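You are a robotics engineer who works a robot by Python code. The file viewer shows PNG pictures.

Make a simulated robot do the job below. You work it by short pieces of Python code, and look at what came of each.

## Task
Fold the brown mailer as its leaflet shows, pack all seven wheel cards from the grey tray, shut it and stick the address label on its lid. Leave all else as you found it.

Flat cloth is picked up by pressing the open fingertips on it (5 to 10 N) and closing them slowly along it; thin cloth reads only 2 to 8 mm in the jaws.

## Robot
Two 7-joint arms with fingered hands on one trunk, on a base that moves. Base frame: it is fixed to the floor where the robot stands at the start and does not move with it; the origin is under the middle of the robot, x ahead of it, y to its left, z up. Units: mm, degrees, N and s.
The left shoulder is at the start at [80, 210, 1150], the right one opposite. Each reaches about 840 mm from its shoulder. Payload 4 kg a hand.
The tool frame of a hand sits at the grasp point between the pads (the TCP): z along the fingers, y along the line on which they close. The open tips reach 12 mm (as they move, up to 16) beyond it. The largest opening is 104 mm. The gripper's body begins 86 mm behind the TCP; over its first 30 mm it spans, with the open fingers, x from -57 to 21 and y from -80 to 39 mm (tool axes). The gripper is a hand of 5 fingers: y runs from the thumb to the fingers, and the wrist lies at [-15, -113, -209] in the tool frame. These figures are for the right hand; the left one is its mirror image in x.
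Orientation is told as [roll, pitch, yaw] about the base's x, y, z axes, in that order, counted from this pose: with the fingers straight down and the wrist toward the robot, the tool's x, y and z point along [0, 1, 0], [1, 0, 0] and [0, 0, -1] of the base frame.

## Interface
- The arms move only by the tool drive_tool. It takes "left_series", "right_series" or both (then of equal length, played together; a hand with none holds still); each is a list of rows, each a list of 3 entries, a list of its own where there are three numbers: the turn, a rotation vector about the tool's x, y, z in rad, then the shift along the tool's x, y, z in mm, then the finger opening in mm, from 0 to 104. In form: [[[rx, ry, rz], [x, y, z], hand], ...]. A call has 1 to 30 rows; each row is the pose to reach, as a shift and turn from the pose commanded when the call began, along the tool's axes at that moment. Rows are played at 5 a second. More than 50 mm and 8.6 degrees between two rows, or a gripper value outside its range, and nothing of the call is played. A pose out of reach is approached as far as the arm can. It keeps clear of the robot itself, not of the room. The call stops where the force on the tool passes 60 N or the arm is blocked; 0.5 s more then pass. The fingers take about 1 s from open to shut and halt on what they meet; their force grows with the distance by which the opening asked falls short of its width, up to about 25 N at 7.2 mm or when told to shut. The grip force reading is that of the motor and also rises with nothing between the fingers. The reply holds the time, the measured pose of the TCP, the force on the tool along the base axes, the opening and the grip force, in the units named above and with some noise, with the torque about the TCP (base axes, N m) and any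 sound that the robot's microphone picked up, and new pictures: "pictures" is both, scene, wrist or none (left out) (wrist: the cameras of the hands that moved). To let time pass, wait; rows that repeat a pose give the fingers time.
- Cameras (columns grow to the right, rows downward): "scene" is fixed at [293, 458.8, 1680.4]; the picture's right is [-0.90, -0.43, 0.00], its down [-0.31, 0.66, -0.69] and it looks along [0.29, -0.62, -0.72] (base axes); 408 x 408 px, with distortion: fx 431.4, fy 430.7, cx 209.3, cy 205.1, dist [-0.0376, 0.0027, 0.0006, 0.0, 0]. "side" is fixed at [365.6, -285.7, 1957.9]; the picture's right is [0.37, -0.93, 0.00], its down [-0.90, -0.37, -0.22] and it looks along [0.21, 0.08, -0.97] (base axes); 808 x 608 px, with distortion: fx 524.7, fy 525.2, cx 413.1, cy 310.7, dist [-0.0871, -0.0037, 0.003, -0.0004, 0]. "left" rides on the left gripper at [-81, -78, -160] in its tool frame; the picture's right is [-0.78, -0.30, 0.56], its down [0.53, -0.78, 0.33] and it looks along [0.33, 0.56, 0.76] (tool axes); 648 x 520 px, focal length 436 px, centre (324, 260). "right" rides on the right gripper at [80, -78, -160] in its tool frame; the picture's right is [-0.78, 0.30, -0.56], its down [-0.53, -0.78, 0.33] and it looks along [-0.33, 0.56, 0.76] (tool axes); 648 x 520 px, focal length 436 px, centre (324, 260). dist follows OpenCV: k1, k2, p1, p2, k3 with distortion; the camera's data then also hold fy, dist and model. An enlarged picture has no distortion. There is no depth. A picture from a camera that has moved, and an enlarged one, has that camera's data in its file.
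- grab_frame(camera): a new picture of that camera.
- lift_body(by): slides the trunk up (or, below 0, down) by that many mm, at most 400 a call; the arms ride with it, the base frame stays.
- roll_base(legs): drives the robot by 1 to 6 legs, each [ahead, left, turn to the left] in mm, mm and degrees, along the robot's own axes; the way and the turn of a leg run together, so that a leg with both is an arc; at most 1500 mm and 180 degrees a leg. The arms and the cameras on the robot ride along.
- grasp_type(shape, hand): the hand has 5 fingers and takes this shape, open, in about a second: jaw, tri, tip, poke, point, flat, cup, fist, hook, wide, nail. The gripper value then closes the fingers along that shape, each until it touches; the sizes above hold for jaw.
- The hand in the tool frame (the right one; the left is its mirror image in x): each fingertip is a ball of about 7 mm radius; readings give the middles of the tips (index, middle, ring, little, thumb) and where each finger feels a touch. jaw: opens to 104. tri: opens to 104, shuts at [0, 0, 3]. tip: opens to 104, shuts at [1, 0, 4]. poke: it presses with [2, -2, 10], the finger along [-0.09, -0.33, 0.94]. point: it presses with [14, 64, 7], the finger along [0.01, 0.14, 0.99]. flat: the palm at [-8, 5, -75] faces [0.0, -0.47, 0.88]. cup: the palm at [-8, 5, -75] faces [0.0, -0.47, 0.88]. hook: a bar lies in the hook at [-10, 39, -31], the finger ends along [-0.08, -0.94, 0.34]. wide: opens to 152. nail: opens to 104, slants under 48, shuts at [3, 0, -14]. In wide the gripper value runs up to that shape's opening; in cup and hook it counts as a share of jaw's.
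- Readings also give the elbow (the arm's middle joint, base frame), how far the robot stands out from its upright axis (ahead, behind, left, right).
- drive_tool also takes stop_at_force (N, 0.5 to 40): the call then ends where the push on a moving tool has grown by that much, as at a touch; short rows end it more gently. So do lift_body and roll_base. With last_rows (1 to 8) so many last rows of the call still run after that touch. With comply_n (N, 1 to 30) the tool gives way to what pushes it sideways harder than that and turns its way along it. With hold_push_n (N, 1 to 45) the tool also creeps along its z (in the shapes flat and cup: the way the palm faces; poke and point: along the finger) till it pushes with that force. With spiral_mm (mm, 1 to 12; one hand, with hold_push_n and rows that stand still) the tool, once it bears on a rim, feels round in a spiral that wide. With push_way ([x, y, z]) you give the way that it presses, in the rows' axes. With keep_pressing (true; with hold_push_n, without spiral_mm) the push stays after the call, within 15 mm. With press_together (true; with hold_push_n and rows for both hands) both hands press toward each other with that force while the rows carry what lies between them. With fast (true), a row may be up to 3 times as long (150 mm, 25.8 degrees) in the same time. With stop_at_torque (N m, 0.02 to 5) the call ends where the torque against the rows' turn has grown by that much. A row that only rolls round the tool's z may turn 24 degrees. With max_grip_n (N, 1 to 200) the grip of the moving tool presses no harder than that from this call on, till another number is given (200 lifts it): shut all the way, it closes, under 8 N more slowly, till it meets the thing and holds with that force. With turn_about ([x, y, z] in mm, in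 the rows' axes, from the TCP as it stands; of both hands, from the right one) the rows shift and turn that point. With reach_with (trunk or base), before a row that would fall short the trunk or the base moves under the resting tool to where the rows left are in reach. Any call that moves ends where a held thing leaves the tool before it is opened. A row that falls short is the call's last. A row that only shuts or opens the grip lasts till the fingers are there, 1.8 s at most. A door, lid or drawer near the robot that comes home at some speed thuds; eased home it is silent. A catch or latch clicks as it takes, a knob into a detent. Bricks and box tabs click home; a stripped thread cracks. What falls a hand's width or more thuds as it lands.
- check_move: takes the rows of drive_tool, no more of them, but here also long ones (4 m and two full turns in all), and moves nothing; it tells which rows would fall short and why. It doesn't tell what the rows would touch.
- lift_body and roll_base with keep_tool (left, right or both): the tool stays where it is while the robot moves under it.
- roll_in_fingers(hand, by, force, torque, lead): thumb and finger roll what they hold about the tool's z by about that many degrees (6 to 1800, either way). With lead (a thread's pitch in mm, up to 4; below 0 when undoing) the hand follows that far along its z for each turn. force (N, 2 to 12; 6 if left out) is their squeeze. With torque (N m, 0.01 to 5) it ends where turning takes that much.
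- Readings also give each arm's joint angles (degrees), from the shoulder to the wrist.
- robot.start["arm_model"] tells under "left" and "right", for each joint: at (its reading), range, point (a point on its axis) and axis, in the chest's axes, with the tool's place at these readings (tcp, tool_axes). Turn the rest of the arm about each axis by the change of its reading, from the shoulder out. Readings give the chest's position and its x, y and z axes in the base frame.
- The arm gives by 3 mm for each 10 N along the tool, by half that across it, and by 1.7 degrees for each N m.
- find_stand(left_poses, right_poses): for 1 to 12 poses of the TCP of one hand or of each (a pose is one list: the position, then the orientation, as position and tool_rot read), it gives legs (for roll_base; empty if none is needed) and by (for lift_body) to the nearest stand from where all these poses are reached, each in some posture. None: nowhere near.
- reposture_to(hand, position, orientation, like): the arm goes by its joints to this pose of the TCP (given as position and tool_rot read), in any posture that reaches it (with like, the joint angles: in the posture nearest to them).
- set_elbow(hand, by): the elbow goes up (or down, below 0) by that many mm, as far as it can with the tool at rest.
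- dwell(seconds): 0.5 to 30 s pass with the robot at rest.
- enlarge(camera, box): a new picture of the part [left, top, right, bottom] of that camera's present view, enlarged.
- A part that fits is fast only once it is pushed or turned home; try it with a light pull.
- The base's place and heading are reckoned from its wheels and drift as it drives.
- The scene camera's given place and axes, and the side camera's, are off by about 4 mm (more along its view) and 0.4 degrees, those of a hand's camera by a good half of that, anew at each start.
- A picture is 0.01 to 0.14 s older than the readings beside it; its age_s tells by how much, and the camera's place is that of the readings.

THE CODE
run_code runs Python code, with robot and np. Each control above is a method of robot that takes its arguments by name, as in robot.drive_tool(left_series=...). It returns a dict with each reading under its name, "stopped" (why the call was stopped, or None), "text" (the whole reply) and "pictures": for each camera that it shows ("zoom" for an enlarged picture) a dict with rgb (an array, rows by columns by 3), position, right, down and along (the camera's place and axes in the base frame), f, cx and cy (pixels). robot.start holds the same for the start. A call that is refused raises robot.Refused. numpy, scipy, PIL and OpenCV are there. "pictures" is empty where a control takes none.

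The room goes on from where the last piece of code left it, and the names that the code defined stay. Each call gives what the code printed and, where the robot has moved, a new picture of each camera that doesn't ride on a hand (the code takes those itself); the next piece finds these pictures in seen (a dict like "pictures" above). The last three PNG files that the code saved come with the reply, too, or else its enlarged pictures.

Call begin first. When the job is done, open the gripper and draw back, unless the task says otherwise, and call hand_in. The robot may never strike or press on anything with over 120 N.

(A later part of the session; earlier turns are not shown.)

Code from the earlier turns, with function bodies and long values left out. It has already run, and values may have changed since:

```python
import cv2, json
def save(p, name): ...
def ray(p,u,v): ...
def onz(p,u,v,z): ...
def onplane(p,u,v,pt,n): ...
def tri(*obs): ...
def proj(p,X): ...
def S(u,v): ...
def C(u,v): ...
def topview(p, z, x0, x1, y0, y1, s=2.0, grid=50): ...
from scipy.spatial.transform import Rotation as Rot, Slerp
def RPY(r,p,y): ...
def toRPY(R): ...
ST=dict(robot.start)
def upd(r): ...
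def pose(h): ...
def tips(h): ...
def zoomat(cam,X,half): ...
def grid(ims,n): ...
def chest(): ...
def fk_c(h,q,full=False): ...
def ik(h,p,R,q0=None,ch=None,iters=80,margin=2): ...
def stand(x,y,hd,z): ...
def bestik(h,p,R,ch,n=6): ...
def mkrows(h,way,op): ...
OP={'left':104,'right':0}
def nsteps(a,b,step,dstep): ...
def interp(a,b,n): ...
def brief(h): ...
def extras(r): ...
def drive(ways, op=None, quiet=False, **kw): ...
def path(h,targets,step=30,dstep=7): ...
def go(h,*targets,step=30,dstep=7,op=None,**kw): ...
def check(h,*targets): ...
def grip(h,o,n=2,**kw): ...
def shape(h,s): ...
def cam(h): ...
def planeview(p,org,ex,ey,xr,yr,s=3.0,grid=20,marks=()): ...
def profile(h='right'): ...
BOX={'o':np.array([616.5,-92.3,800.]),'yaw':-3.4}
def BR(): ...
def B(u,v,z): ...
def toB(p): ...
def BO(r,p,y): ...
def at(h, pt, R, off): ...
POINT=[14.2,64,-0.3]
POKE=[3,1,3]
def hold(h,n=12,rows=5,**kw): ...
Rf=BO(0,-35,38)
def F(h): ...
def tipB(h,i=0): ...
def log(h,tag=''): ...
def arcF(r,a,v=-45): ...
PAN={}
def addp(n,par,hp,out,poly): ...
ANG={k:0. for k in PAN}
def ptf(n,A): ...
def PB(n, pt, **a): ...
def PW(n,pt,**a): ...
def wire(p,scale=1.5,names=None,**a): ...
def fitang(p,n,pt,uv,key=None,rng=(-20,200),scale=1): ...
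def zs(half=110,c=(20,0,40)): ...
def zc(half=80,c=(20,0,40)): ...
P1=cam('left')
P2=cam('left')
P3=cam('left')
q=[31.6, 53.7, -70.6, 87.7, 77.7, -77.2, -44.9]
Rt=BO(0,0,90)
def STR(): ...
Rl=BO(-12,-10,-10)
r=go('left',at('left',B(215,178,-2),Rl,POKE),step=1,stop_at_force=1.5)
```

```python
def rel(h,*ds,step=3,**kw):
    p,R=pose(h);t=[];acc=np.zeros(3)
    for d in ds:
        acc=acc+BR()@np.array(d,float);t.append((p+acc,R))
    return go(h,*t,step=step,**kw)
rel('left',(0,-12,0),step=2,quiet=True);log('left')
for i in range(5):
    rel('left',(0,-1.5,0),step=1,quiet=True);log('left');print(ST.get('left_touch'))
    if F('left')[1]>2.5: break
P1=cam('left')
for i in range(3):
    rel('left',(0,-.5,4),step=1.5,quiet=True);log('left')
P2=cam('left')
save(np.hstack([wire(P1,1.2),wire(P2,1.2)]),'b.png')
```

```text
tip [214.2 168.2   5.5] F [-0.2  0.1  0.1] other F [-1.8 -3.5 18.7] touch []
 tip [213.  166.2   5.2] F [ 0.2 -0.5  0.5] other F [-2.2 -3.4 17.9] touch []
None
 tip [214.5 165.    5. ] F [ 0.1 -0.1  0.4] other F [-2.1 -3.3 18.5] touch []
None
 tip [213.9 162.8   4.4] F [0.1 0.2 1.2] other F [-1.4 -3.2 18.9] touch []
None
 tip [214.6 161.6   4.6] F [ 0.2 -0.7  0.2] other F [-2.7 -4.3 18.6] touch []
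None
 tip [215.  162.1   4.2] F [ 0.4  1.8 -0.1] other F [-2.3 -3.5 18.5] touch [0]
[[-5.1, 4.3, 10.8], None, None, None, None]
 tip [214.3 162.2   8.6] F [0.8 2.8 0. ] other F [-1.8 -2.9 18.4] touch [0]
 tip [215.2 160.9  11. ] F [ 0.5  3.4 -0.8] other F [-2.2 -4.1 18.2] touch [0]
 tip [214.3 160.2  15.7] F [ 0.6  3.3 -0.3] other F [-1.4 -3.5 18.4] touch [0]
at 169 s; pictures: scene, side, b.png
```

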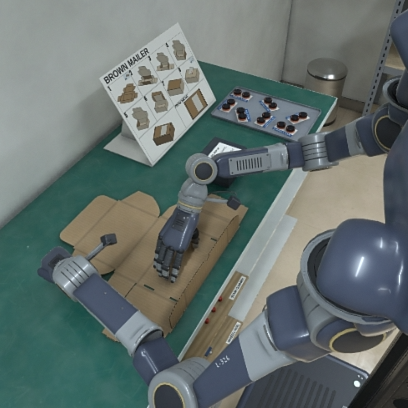

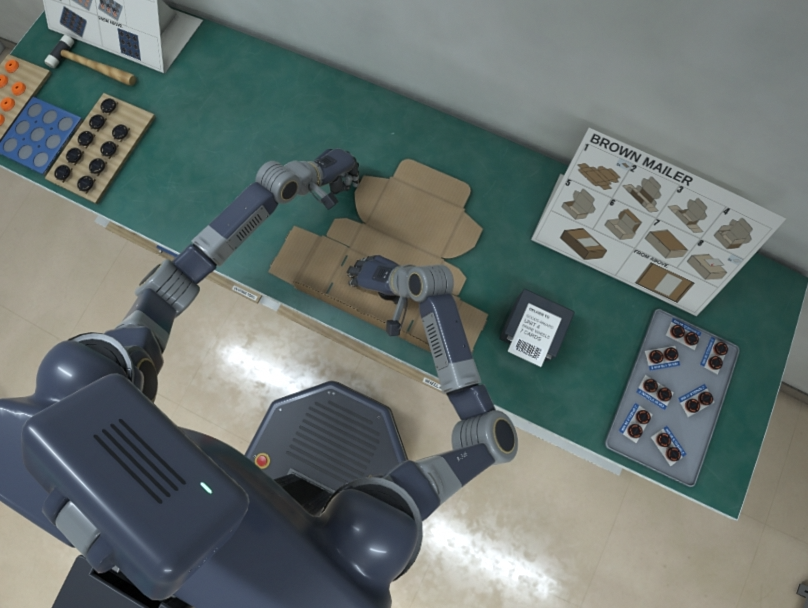

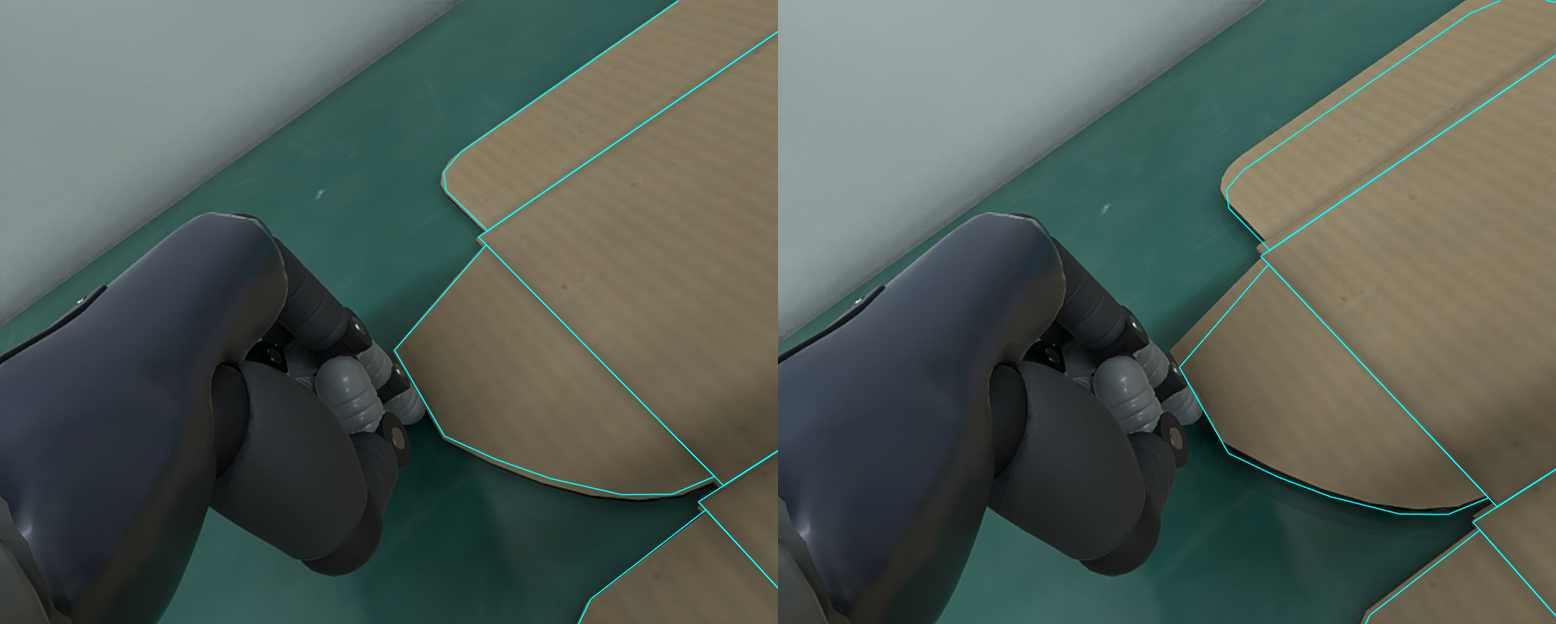

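```python
def liftloop(zmax):
    for i in range(40):
        t=tipB('left');f=F('left')
        if t[2]>=zmax: break
        a=np.arctan2(t[2]-5,t[0]-69.5)*0.85
        dv=-np.clip(0.5+0.8*(3.2-f[1]),-1,3)
        r=rel('left',(-5*np.sin(a),dv,5*np.cos(a)),step=2,quiet=True);log('left')
        if r['stopped'] or not ST.get('left_touch'): break
liftloop(70)
P2=cam('left');P1=cam('right')
save(np.hstack([wire(P1,1.2,K=18),wire(P2,1.2,K=18)]),'b.png')
```

```text
tip [213.4 159.6  20.3] F [ 0.  -0.5  0.5] other F [-1.7 -3.2 18.3] touch []
at 172 s; pictures: scene, side, b.png
```

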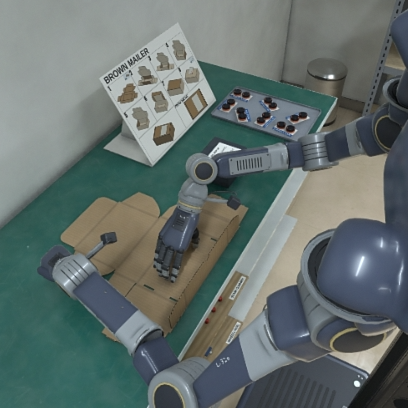

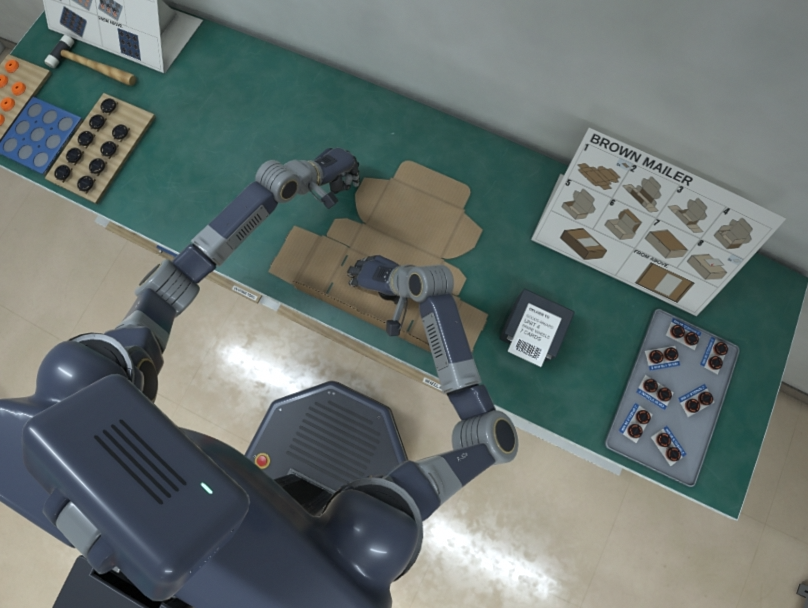

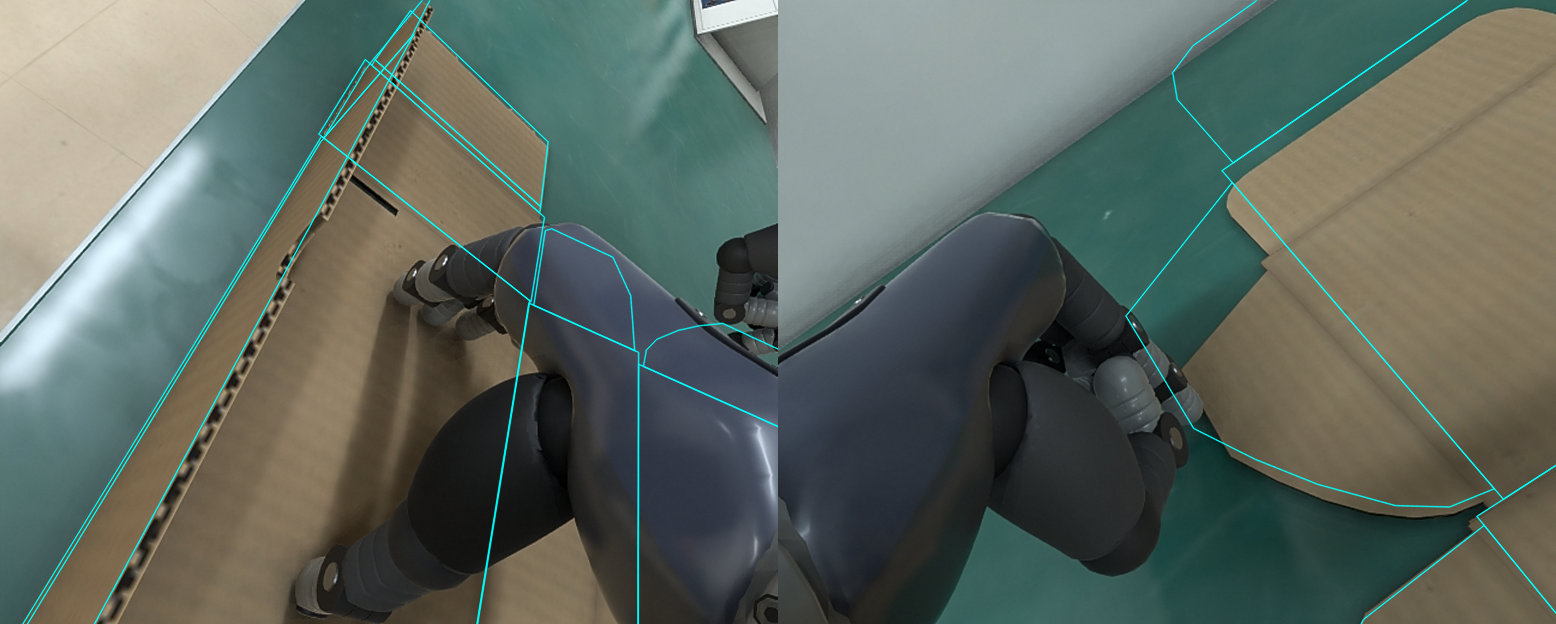

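```python
POKE=[2.7,0.3,2.6]
Rl=BO(10,-10,-5)
go('left',at('left',B(215,172,14),Rl,POKE),quiet=True,dstep=4)
r=go('left',at('left',B(215,172,-2),Rl,POKE),step=1,stop_at_force=1.2,quiet=True);log('left')
rel('left',(0,-6,0),step=2,quiet=True);log('left')
for i in range(8):
    rel('left',(0,-1.5,0),step=1,quiet=True);log('left')
    if F('left')[1]>2.8: break
def rollup(h,axisB,deg,d,off,n):
    p,R=pose(h);off=np.array(off,float)*([1,1,1] if h=='right' else [-1,1,1]);c=p+R@off;w=[]
    for t in np.arange(1,n+1)/n:
        Rn=Rot.from_rotvec(BR()@np.array(axisB,float)*np.radians(deg*t)).as_matrix()@R
        w.append((c+BR()@np.array(d,float)*t-Rn@off,Rn))
    return drive({h:w},quiet=True)
for i in range(4):
    f=F('left')
    rollup('left',(1,0,0),-9,(0,-np.clip(0.5*(3.2-f[1]),-.6,1.2),3),POKE,4);log('left');print(ST.get('left_touch'))
P2=cam('left')
save(wire(P2,1.5),'b.png')
```

```text
left: p[839.3  66.2 811.3] rpy[ 9.9 -9.9 -8.5] F[-0.1  0.7  0.4] T[-0.01, 0.02, 0.01] w0.0 g0.0 {'left_touch': [[-5.6, 3.8, 10.7], None, None, None, None]} err 7.5
    stopped in row 12 (left hand): the force on the tool changed by as much as was asked; the commanded pose now lies on the row's line, as far along as the tool got ['left_touch: [[-5.6, 3.8, 10.7], -, -, -, -]', 'right_still pressing with: 18', 'right_touch: [-, [-8.8, 62.0, 10.9], -, -, [3.5, -65.2, 7.8]]', "left joints allow a turn about the tool's z of: [90.0, -80.0]", "stopped in row 12 (left hand): the force on the tool changed by as much as was asked; the commanded pose now lies on the row's line, as far along as the tool got"]
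 tip [213.3 172.5   4.9] F [-0.1  0.7  0.4] other F [-0.1 -3.2 17.4] touch [0]
 tip [214.9 166.2   4.2] F [ 0.2 -0.4  1.2] other F [-2.  -3.3 18.4] touch []
 tip [213.9 165.1   5.1] F [0.5 0.6 0.4] other F [-1.7 -3.  17.5] touch []
 tip [214.7 164.3   4.7] F [-0.6 -0.2  0.6] other F [-0.8 -2.7 17.6] touch []
 tip [214.3 162.3   5.4] F [-0.   0.5  0.1] other F [-2.  -2.8 18.6] touch []
 tip [215.4 161.    5.1] F [0.2 0.3 1.1] other F [-1.  -4.1 18.4] touch [0]
 tip [214.4 159.6   5. ] F [0.6 1.6 1.7] other F [-2.3 -4.3 18.3] touch [0]
 tip [215.7 158.6   6.3] F [0.6 2.8 0.8] other F [-2.1 -4.5 16.7] touch [0]
 tip [216.4 157.4   6.7] F [-0.8  1.9 -0.8] other F [-1.4 -4.5 18.8] touch [0]
[[-5.2, 5.6, 9.8], None, None, None, None]
 tip [215.4 157.5   9.9] F [ 1.1  3.  -0.7] other F [-1.8 -3.8 18.5] touch [0]
[[-4.4, 4.2, 10.9], None, None, None, None]
 tip [217.1 157.8  14.3] F [ 2.1  5.1 -1.1] other F [-2.8 -4.3 18.3] touch [0]
[[-4.5, 4.6, 10.9], None, None, None, None]
 tip [212.6 154.4  17.9] F [0.1 0.4 0.7] other F [-0.8 -2.9 17.8] touch []
None
at 189 s; pictures: scene, side, b.png
```

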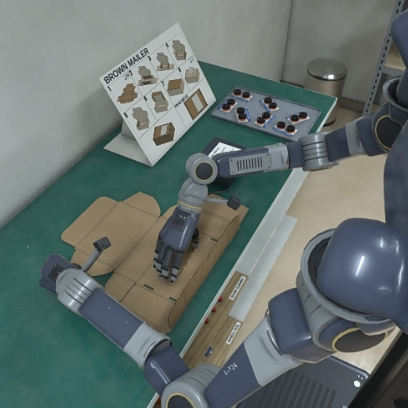

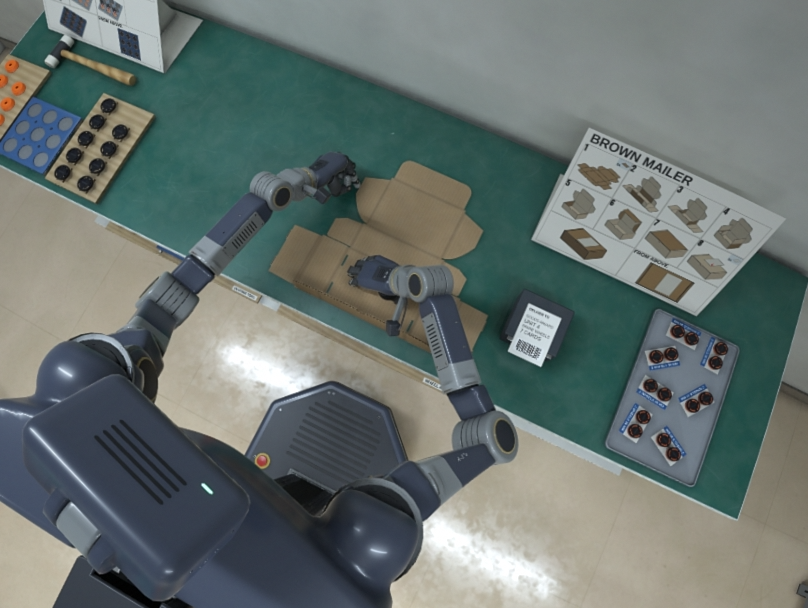

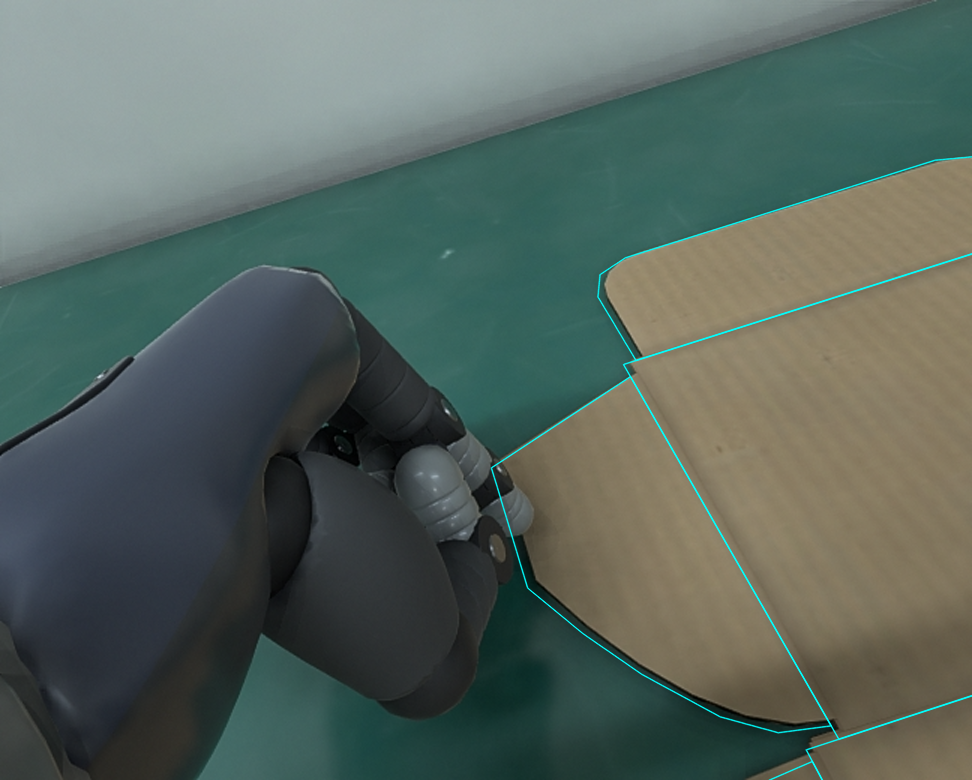

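```python
Rl=BO(0,-22,15)
go('left',at('left',B(225,160,45),BO(-10,-15,0),POKE),at('left',B(272,134,30),Rl,POKE),quiet=True)
BOX['yaw']=-4.3
P2=cam('left');Z=zs(130,(90,0,0))
save(wire(P2,1.5),'a.png');save(wire(Z,1.5),'b.png')
print(check('left',at('left',B(262,130,10),BO(0,12,15),POKE),at('left',B(230,130,110),BO(0,12,15),POKE)))
```

```text
every row is in reach
left fingertips at the last pose, as now bent (base frame): [[855.0, 17.0, 912.0], [860.0, 30.0, 962.0], [855.0, 45.0, 970.0], [853.0, 57.0, 976.0], [861.0, 15.0, 956.0]]
at 195 s; pictures: scene, side, a.png, b.png
```

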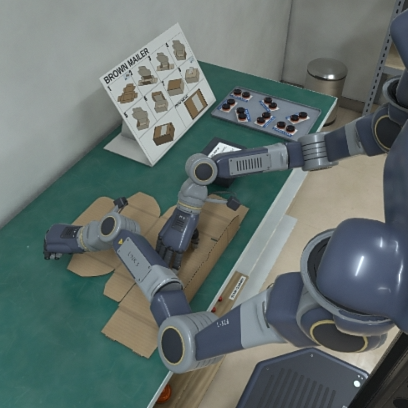

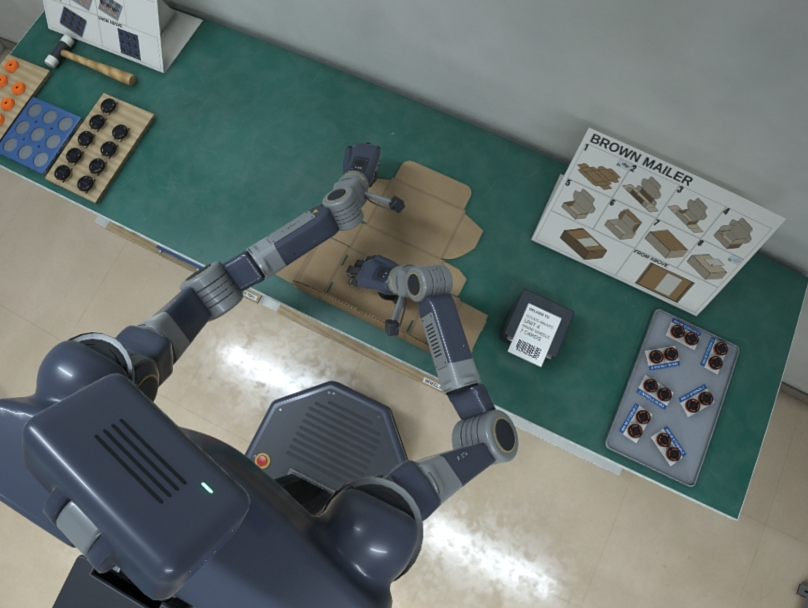

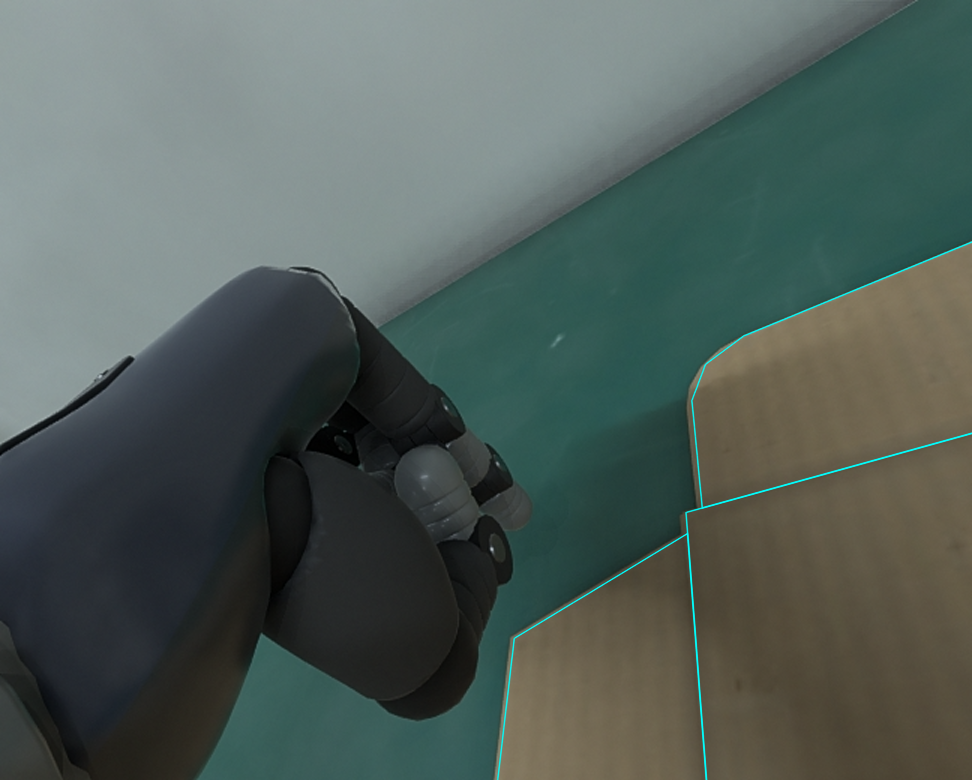

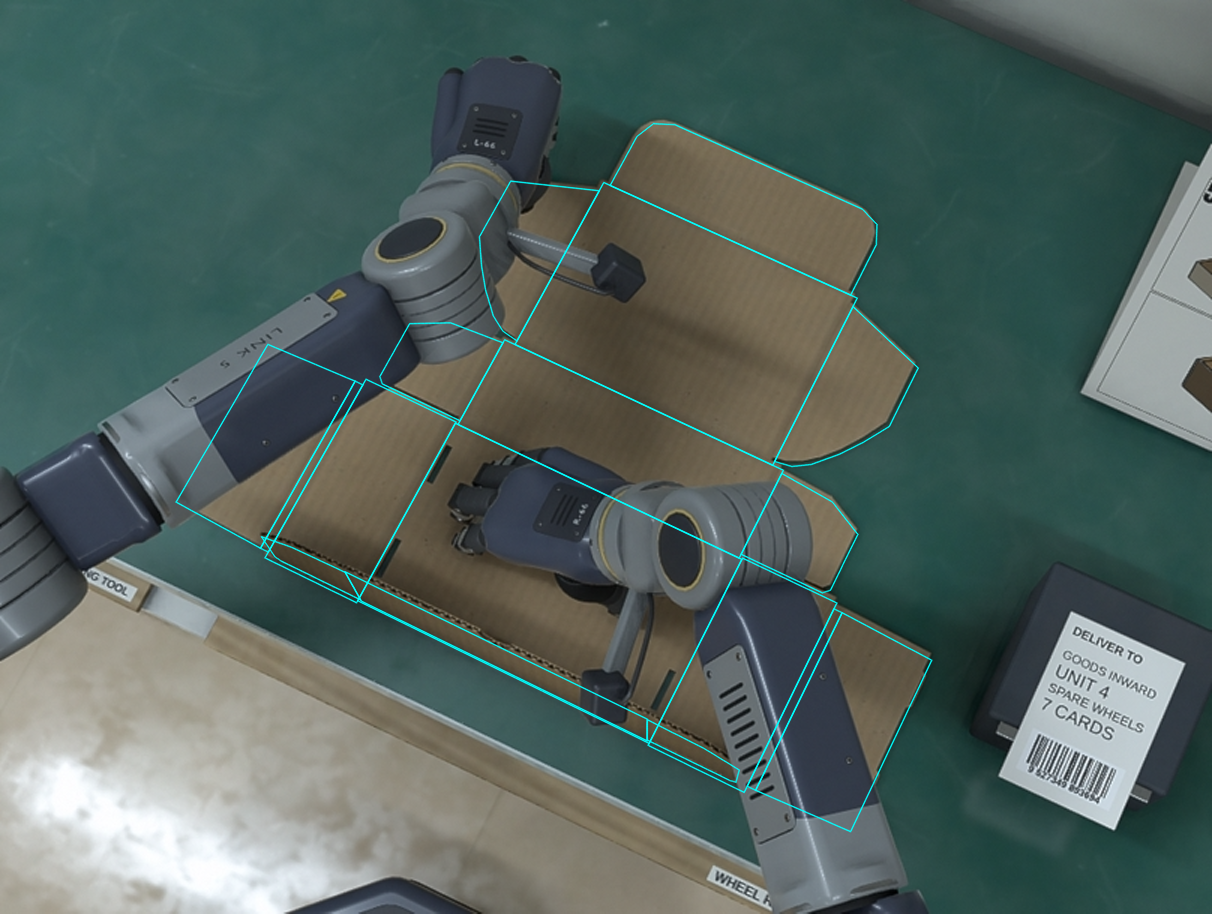

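```python
BOX['yaw']=-4.15
def quietstop(r): return (r['stopped'] or '')[:40]
_drive=drive
def drive(ways,op=None,quiet=False,**kw):
    import io,contextlib
    if quiet:
        with contextlib.redirect_stdout(io.StringIO()): r=_drive(ways,op,True,**kw)
        if r['stopped']: print('  STOP:',r['stopped'][:110])
        for l in extras(r):
            if 'sound' in l or 'click' in l or 'heard' in l or 'short' in l: print('  !!',l[:300])
        return r
    return _drive(ways,op,quiet,**kw)
nrm=np.array([.94,.335,0])
go('left',at('left',B(266,139,12),Rl,POKE),quiet=True,dstep=4)
r=go('left',at('left',B(266,139,-2),Rl,POKE),step=1,stop_at_force=1.2,quiet=True);log('left');print(ST.get('left_touch'))
rel('left',-nrm*4,step=2,quiet=True);log('left')
for i in range(8):
    rel('left',-nrm*1.5,step=1,quiet=True);log('left')
    if F('left')@nrm>2.5: break
ax=np.cross([0,0,1],nrm)
for i in range(4):
    f=F('left')@nrm
    rollup('left',ax,8.5,-nrm*np.clip(0.5*(3.2-f),-.6,1.2)+[0,0,2.5],POKE,4);log('left');print(ST.get('left_touch'))
P2=cam('left')
save(wire(P2,1.5),'b.png');print(brief('left'))
```

```text
STOP: stopped in row 11 (left hand): the force on the tool changed by as much as was asked; the commanded pose now l
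 tip [266.1 139.2   3.6] F [ 0.2 -0.2  0.7] other F [-0.6 -2.3 17.6] touch [0]
[[-1.9, -2.6, 9.3], None, None, None, None]
 tip [262.  139.3   3.1] F [-0.8 -0.3  0.6] other F [ 0.3 -0.7 18.4] touch [0]
 tip [260.5 138.6   3.2] F [-0.5 -0.5  0.4] other F [-0.1 -1.6 18. ] touch [0]
 tip [257.1 136.3   2.3] F [ 0.8 -0.   0.4] other F [ 0.1 -1.8 18.5] touch [0]
 tip [257.6 135.9   3.8] F [ 0.8 -1.   1.2] other F [-0.4 -2.  17.4] touch [0]
 tip [258.2 135.8   1.3] F [ 1.4 -0.4  1.4] other F [-0.8 -0.8 17.2] touch [0]
 tip [257.9 137.7   3.9] F [ 1.1 -0.1  0.4] other F [-1.1 -2.5 16.6] touch [0]
 tip [251.1 134.1   4.9] F [1.5 0.2 2.5] other F [-0.4 -1.8 18.2] touch [0]
 tip [250.7 133.8   5. ] F [1.5 0.1 3.3] other F [-0.6 -1.  17. ] touch [0]
 tip [250.1 133.5   5.6] F [1.5 0.1 3.1] other F [-0.6 -2.  17. ] touch [0]
 tip [247.9 132.1   6.4] F [0.9 1.  0.6] other F [-0.4 -1.2 19.4] touch [0]
[[-1.7, 0.7, 8.4], None, None, None, None]
 tip [249.8 133.1   6.8] F [ 0.5 -0.3  0.8] other F [-1.2 -0.5 17.5] touch []
None
 tip [244.9 132.3  11.5] F [ 0.6 -0.4  0.5] other F [-1.3 -1.1 18. ] touch []
None
 tip [246.4 132.6  13.2] F [ 0.3  0.8 -1.5] other F [-0.9 -1.4 17.7] touch []
None
left: p[872.1  21.7 818.5] rpy[-2.1 11.7 11.8] F[ 0.4  0.8 -1.5] T[0.0, -0.03, 0.0] w0.0 g0.0
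at 214 s; pictures: scene, side, b.png
```

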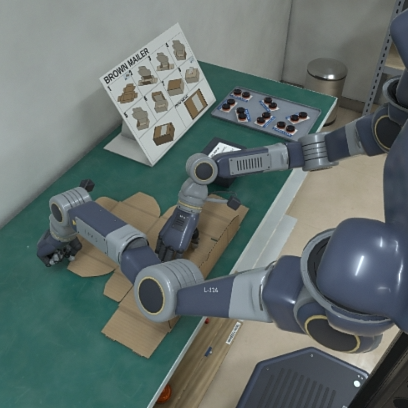

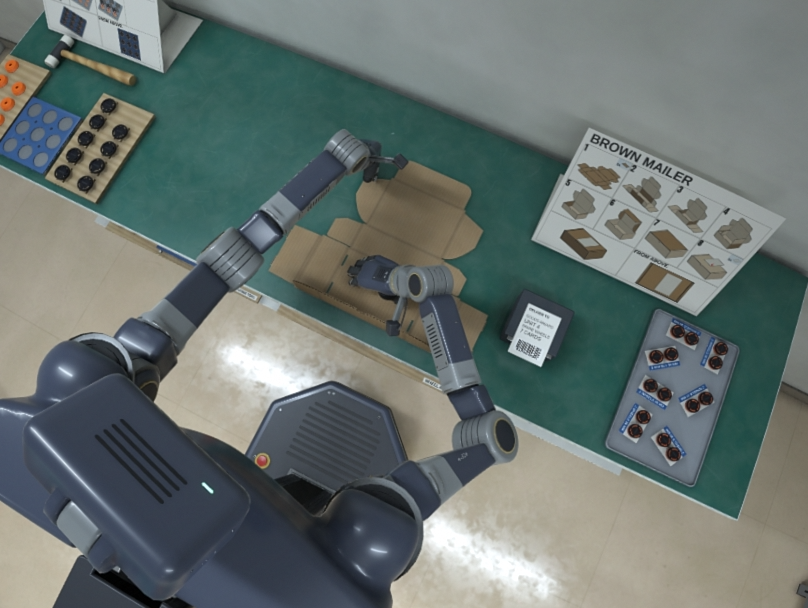

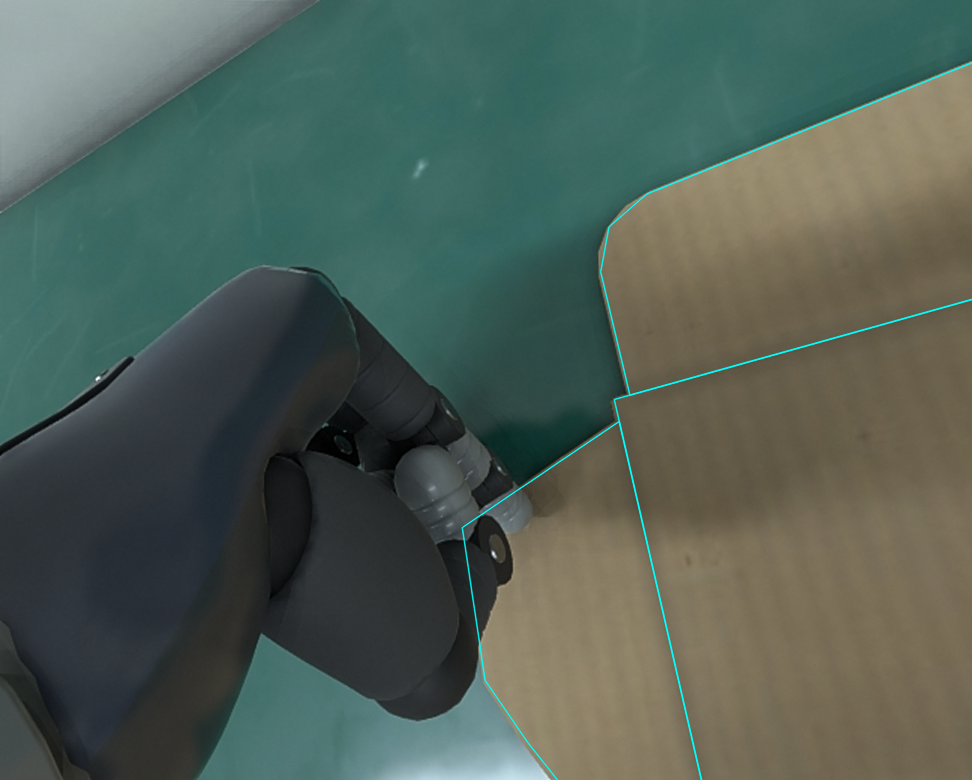

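```python
go('left',(pose('left')[0]+[0,0,60],BO(0,0,10)),(B(130,210,90),BO(0,5,-40)),quiet=True)
shape('left','point');print(ST['left_fingertips'])
nrm=np.array([-.52,.854,0]);Rl=BO(0,10,-58.6);E=np.array([190,152.3,0])
go('left',at('left',B(*(E+nrm*16+[0,0,14])),Rl,POINT),quiet=True,dstep=5)
r=go('left',at('left',B(*(E+nrm*16+[0,0,-2])),Rl,POINT),step=1,stop_at_force=1.2,quiet=True);log('left');print(ST.get('left_touch'),ST['left_fingertips'][0])
rel('left',-nrm*5+[0,0,-.5],step=2,quiet=True);log('left')
for i in range(7):
    rel('left',-nrm*1.5,step=1,quiet=True);log('left');print(ST.get('left_touch'))
    if F('left')@nrm>2.3: break
save(wire(cam('left'),1.5),'b.png')
```

```text
[[-13.6, 65.5, -0.6], [9.9, -8.4, -50.6], [24.5, -11.3, -56.5], [38.4, -10.6, -62.1], [-18.5, 33.0, -26.8]]
  STOP: stopped in row 13 (left hand): the force on the tool changed by as much as was asked; the commanded pose now l
 tip [181.1 167.9   2.7] F [0.5 0.6 1.3] other F [-1.4 -1.6 17.6] touch [0]
[[-12.5, 66.2, 5.9], None, None, None, None] [-14.1, 61.4, 0.0]
 tip [183.7 163.6   3.1] F [0.9 0.5 1.6] other F [-0.5 -1.2 18.6] touch [0]
 tip [185.1 162.9   2.4] F [-0.2 -0.8  1.9] other F [-1.2 -2.5 17.4] touch [0]
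[[-11.4, 67.1, 5.6], None, None, None, None]
 tip [185.3 161.7   3.1] F [ 0.1 -0.3  0.2] other F [ 0.4 -2.2 18. ] touch [0]
[[-11.9, 65.7, 5.7], None, None, None, None]
 tip [184.5 159.6   2.5] F [0.1 0.1 0.3] other F [ 0.5 -1.4 17.1] touch [0]
[[-12.7, 65.8, 6.1], None, None, None, None]
 tip [187.2 160.1   3. ] F [-0.2  0.3  0.2] other F [-0.2 -2.3 18.9] touch []
None
 tip [186.9 157.7   2.9] F [-1.4  1.8  2.3] other F [-0.4 -2.7 17.5] touch [0]
[[-10.9, 67.2, 4.5], None, None, None, None]
 tip [186.8 157.6   2.9] F [-1.8  2.7  3.3] other F [-0.6 -2.5 17. ] touch [0]
[[-11.0, 67.0, 4.3], None, None, None, None]
at 231 s; pictures: scene, side, b.png
```

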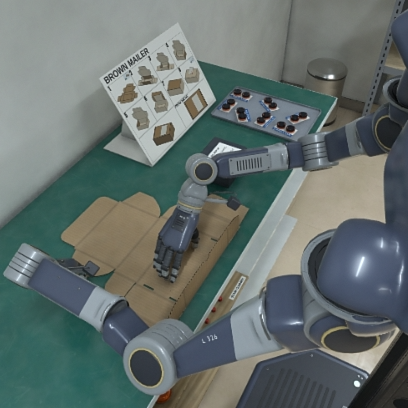

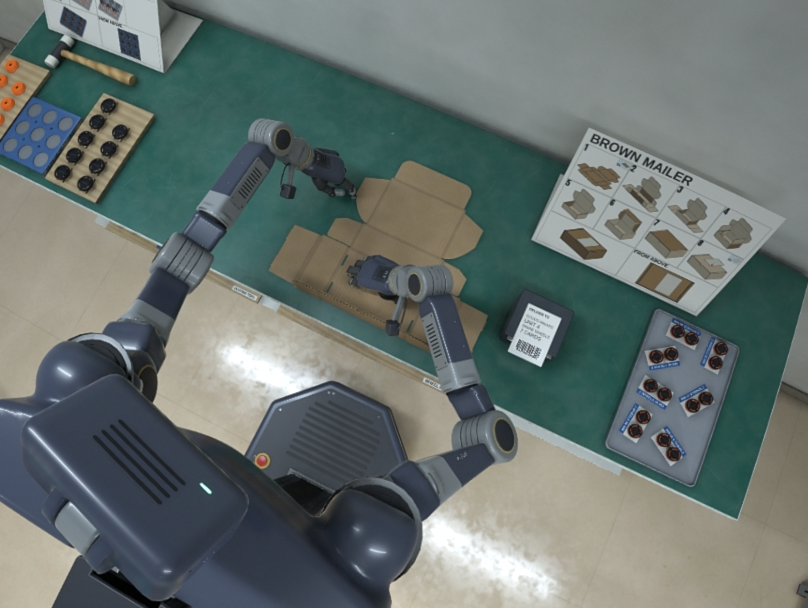

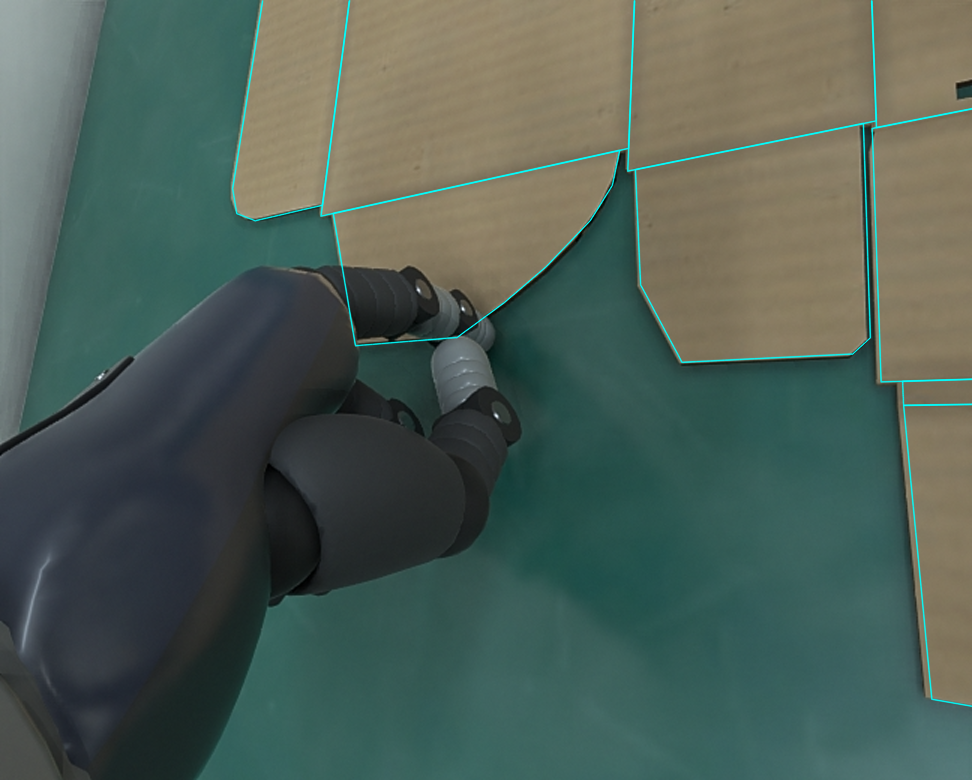

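```python
print(ST['left_fingertips'][0])
ax=np.cross([0,0,1],nrm)
for i in range(5):
    f=F('left')@nrm;t=np.array(ST['left_fingertips'][0])*[-1,1,1]
    rollup('left',-ax*-1,7,-nrm*np.clip(0.5*(3.2-f),-.6,1.2)+[0,0,1.0+.7*i],t,4);log('left');print(ST.get('left_touch'),ST['left_fingertips'][0],toRPY(BR().T@pose('left')[1]))
save(wire(cam('left'),1.5),'b.png')
```

```text
[-14.4, 60.6, 1.0]
 tip [189.2 157.2   3.8] F [-1.1  3.8  1.1] other F [ 0.9 -1.7 17.6] touch [0]
[[-10.7, 67.6, 3.2], None, None, None, None] [-13.7, 62.7, -0.3] [ -0.1   3.2 -58.6]
 tip [187.9 156.    4.9] F [-0.4  2.1  0.5] other F [ 0.  -3.3 17.1] touch [0]
[[-10.1, 69.6, 2.6], None, None, None, None] [-14.3, 63.5, -1.4] [ -0.2  -3.6 -58.7]
 tip [189.  156.7   7.5] F [-1.7  2.8  0.3] other F [-0.1 -1.8 17. ] touch [0]
[[-9.7, 68.1, 4.9], None, None, None, None] [-14.3, 62.0, -0.5] [ -0.2 -10.8 -58.6]
 tip [189.7 153.3  12.7] F [-0.  -0.9 -0.3] other F [ 0.6 -0.8 18.6] touch []
None [-14.6, 64.8, -1.6] [ -0.1 -18.1 -58.9]
 tip [189.7 150.6  14.3] F [-0.5  0.4 -0.9] other F [ 1.5 -4.4 18.7] touch []
None [-14.1, 63.5, -0.6] [  0.3 -24.7 -59.1]
at 239 s; pictures: scene, side, b.png
```

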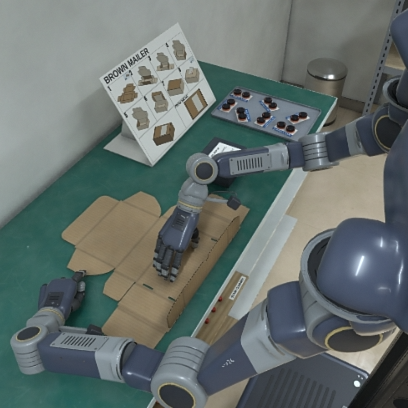

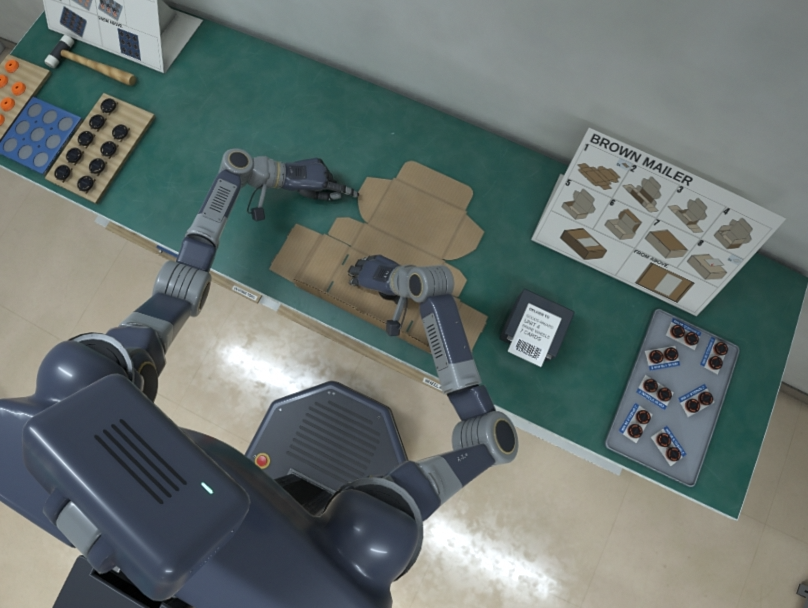

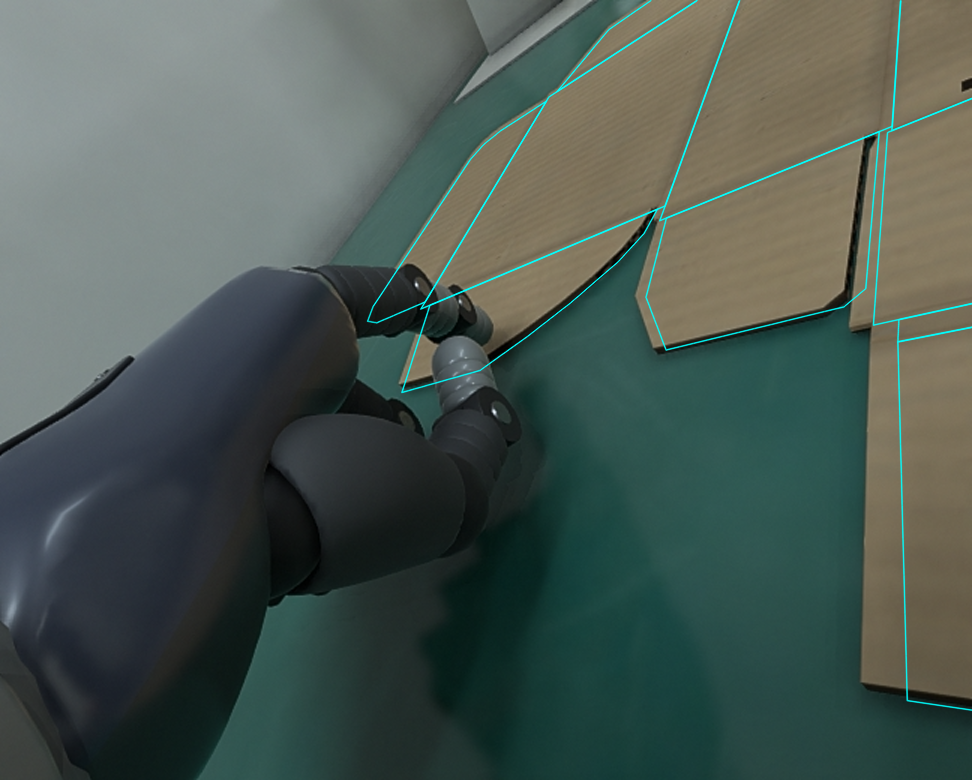

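```python
from scipy.optimize import least_squares
from scipy.ndimage import map_coordinates
rel('left',(0,20,30),(-40,110,90),step=20,quiet=True)
shape('left','flat')
rel('right',(0,0,130),step=15,quiet=True)
go('right',(B(-70,-200,170),BO(0,0,20)),quiet=True)
def brownness(p):
    im=cv2.GaussianBlur(p['rgb'].astype(np.float32),(0,0),0.8)
    return (im[...,0]-im[...,1])/(im[...,0]+im[...,1]+20)
def edgefit(ps,names,keys=(),pose_=True,search=14,verbose=True,apply=True):
    # fit box pose / angles to brown-green borders of the named panels
    Bn=[brownness(p) for p in ps]
    x0=np.r_[BOX['o'][:2],BOX['yaw'],[ANG[k] for k in keys]];keep=(BOX['o'].copy(),BOX['yaw'],dict(ANG))
    def setx(x):
        if pose_: BOX['o'][:2]=x[:2];BOX['yaw']=x[2]
        for k,v in zip(keys,x[3:]): ANG[k]=v
    x=x0.copy()
    for it,sr in enumerate([search,search*.6,4]):
        setx(x);obs=[]
        for pi,p in enumerate(ps):
            H,W=Bn[pi].shape
            for n in names:
                poly=PAN[n][3];cen=proj(p,PW(n,poly.mean(0)))[0]
                for i in range(len(poly)):
                    a,b=poly[i],poly[(i+1)%len(poly)];L=np.linalg.norm(b-a)
                    if L<12: continue
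                    for t in np.linspace(.15,.85,max(2,int(L/10))):
                        q=a+(b-a)*t;Wq=PW(n,[q,q+(b-a)/L])
                        if (Wq[0]-p['position'])@p['along']<40: continue
                        u0,u1=proj(p,Wq);d=(u1-u0)/np.linalg.norm(u1-u0);nn=np.array([d[1],-d[0]])
                        if nn@(u0-cen)<0: nn=-nn
                        if not(sr+5<u0[0]<W-sr-5 and sr+5<u0[1]<H-sr-5): continue
                        s=np.arange(-sr-4,sr+4,.5);c=u0+s[:,None]*nn
                        v=map_coordinates(Bn[pi],[c[:,1],c[:,0]],order=1)
                        if v[:5].mean()>.025 and v[-5:].mean()<-.12:
                            th=(v[:5].mean()*.65+v[-5:].mean()*.35);j=np.argmax(v<th)
                            obs.append((pi,n,q,c[j]-.25*nn,nn))
        def res(x):
            setx(x);T={n:ptf(n,ANG) for n in names};Rb=BR()
            return np.r_[[(proj(ps[pi],BOX['o']+Rb@(T[n][0]@q+T[n][1]))[0]-c)@nn for pi,n,q,c,nn in obs],(x-x0)*.01]
        sol=least_squares(res,x,loss='soft_l1',diff_step=None,x_scale=1.0);x=sol.x
    setx(x)
    if verbose: print('fit',len(obs),'pts rms',round(float(np.sqrt(np.mean(sol.fun**2))),2),BOX['o'],round(BOX['yaw'],2),{k:round(ANG[k],1) for k in keys})
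    if not apply: BOX['o'],BOX['yaw']=keep[0],keep[1];ANG.update(keep[2])
Z=zs(130,(90,0,0));PR=cam('right');PL=cam('left')
flat=['K','lid','tuck','wL','wR','eKL','eKR','oL','oR','iL','iR']
BOX['yaw']=-5.3
edgefit([Z],flat,apply=False);edgefit([PL],flat,search=20,apply=False);edgefit([PR],flat,search=20,apply=False);edgefit([PL,PR],flat,search=20)
save(wire(Z,1.5),'a.png');save(np.hstack([wire(PL,1.2),wire(PR,1.2)]),'b.png')
print(ST['left_elbow'],ST['right_elbow'],ST['left_fingertips'])
```

```text
fit 126 pts rms 0.8 [619.8 -93.4 803. ] -4.88 {}
fit 85 pts rms 1.07 [619.  -98.4 803. ] -4.72 {}
fit 78 pts rms 1.06 [616.3 -98.  803. ] -4.7 {}
fit 167 pts rms 1.34 [617.7 -96.9 803. ] -5.07 {}
[423.1, 290.8, 1026.0] [240.5, -469.8, 987.8] [[-11.0, 96.3, -23.8], [10.7, 106.9, -20.0], [32.3, 97.7, -23.5], [55.0, 74.9, -37.3], [-40.7, 56.7, -46.7]]
at 250 s; pictures: scene, side, a.png, b.png
```

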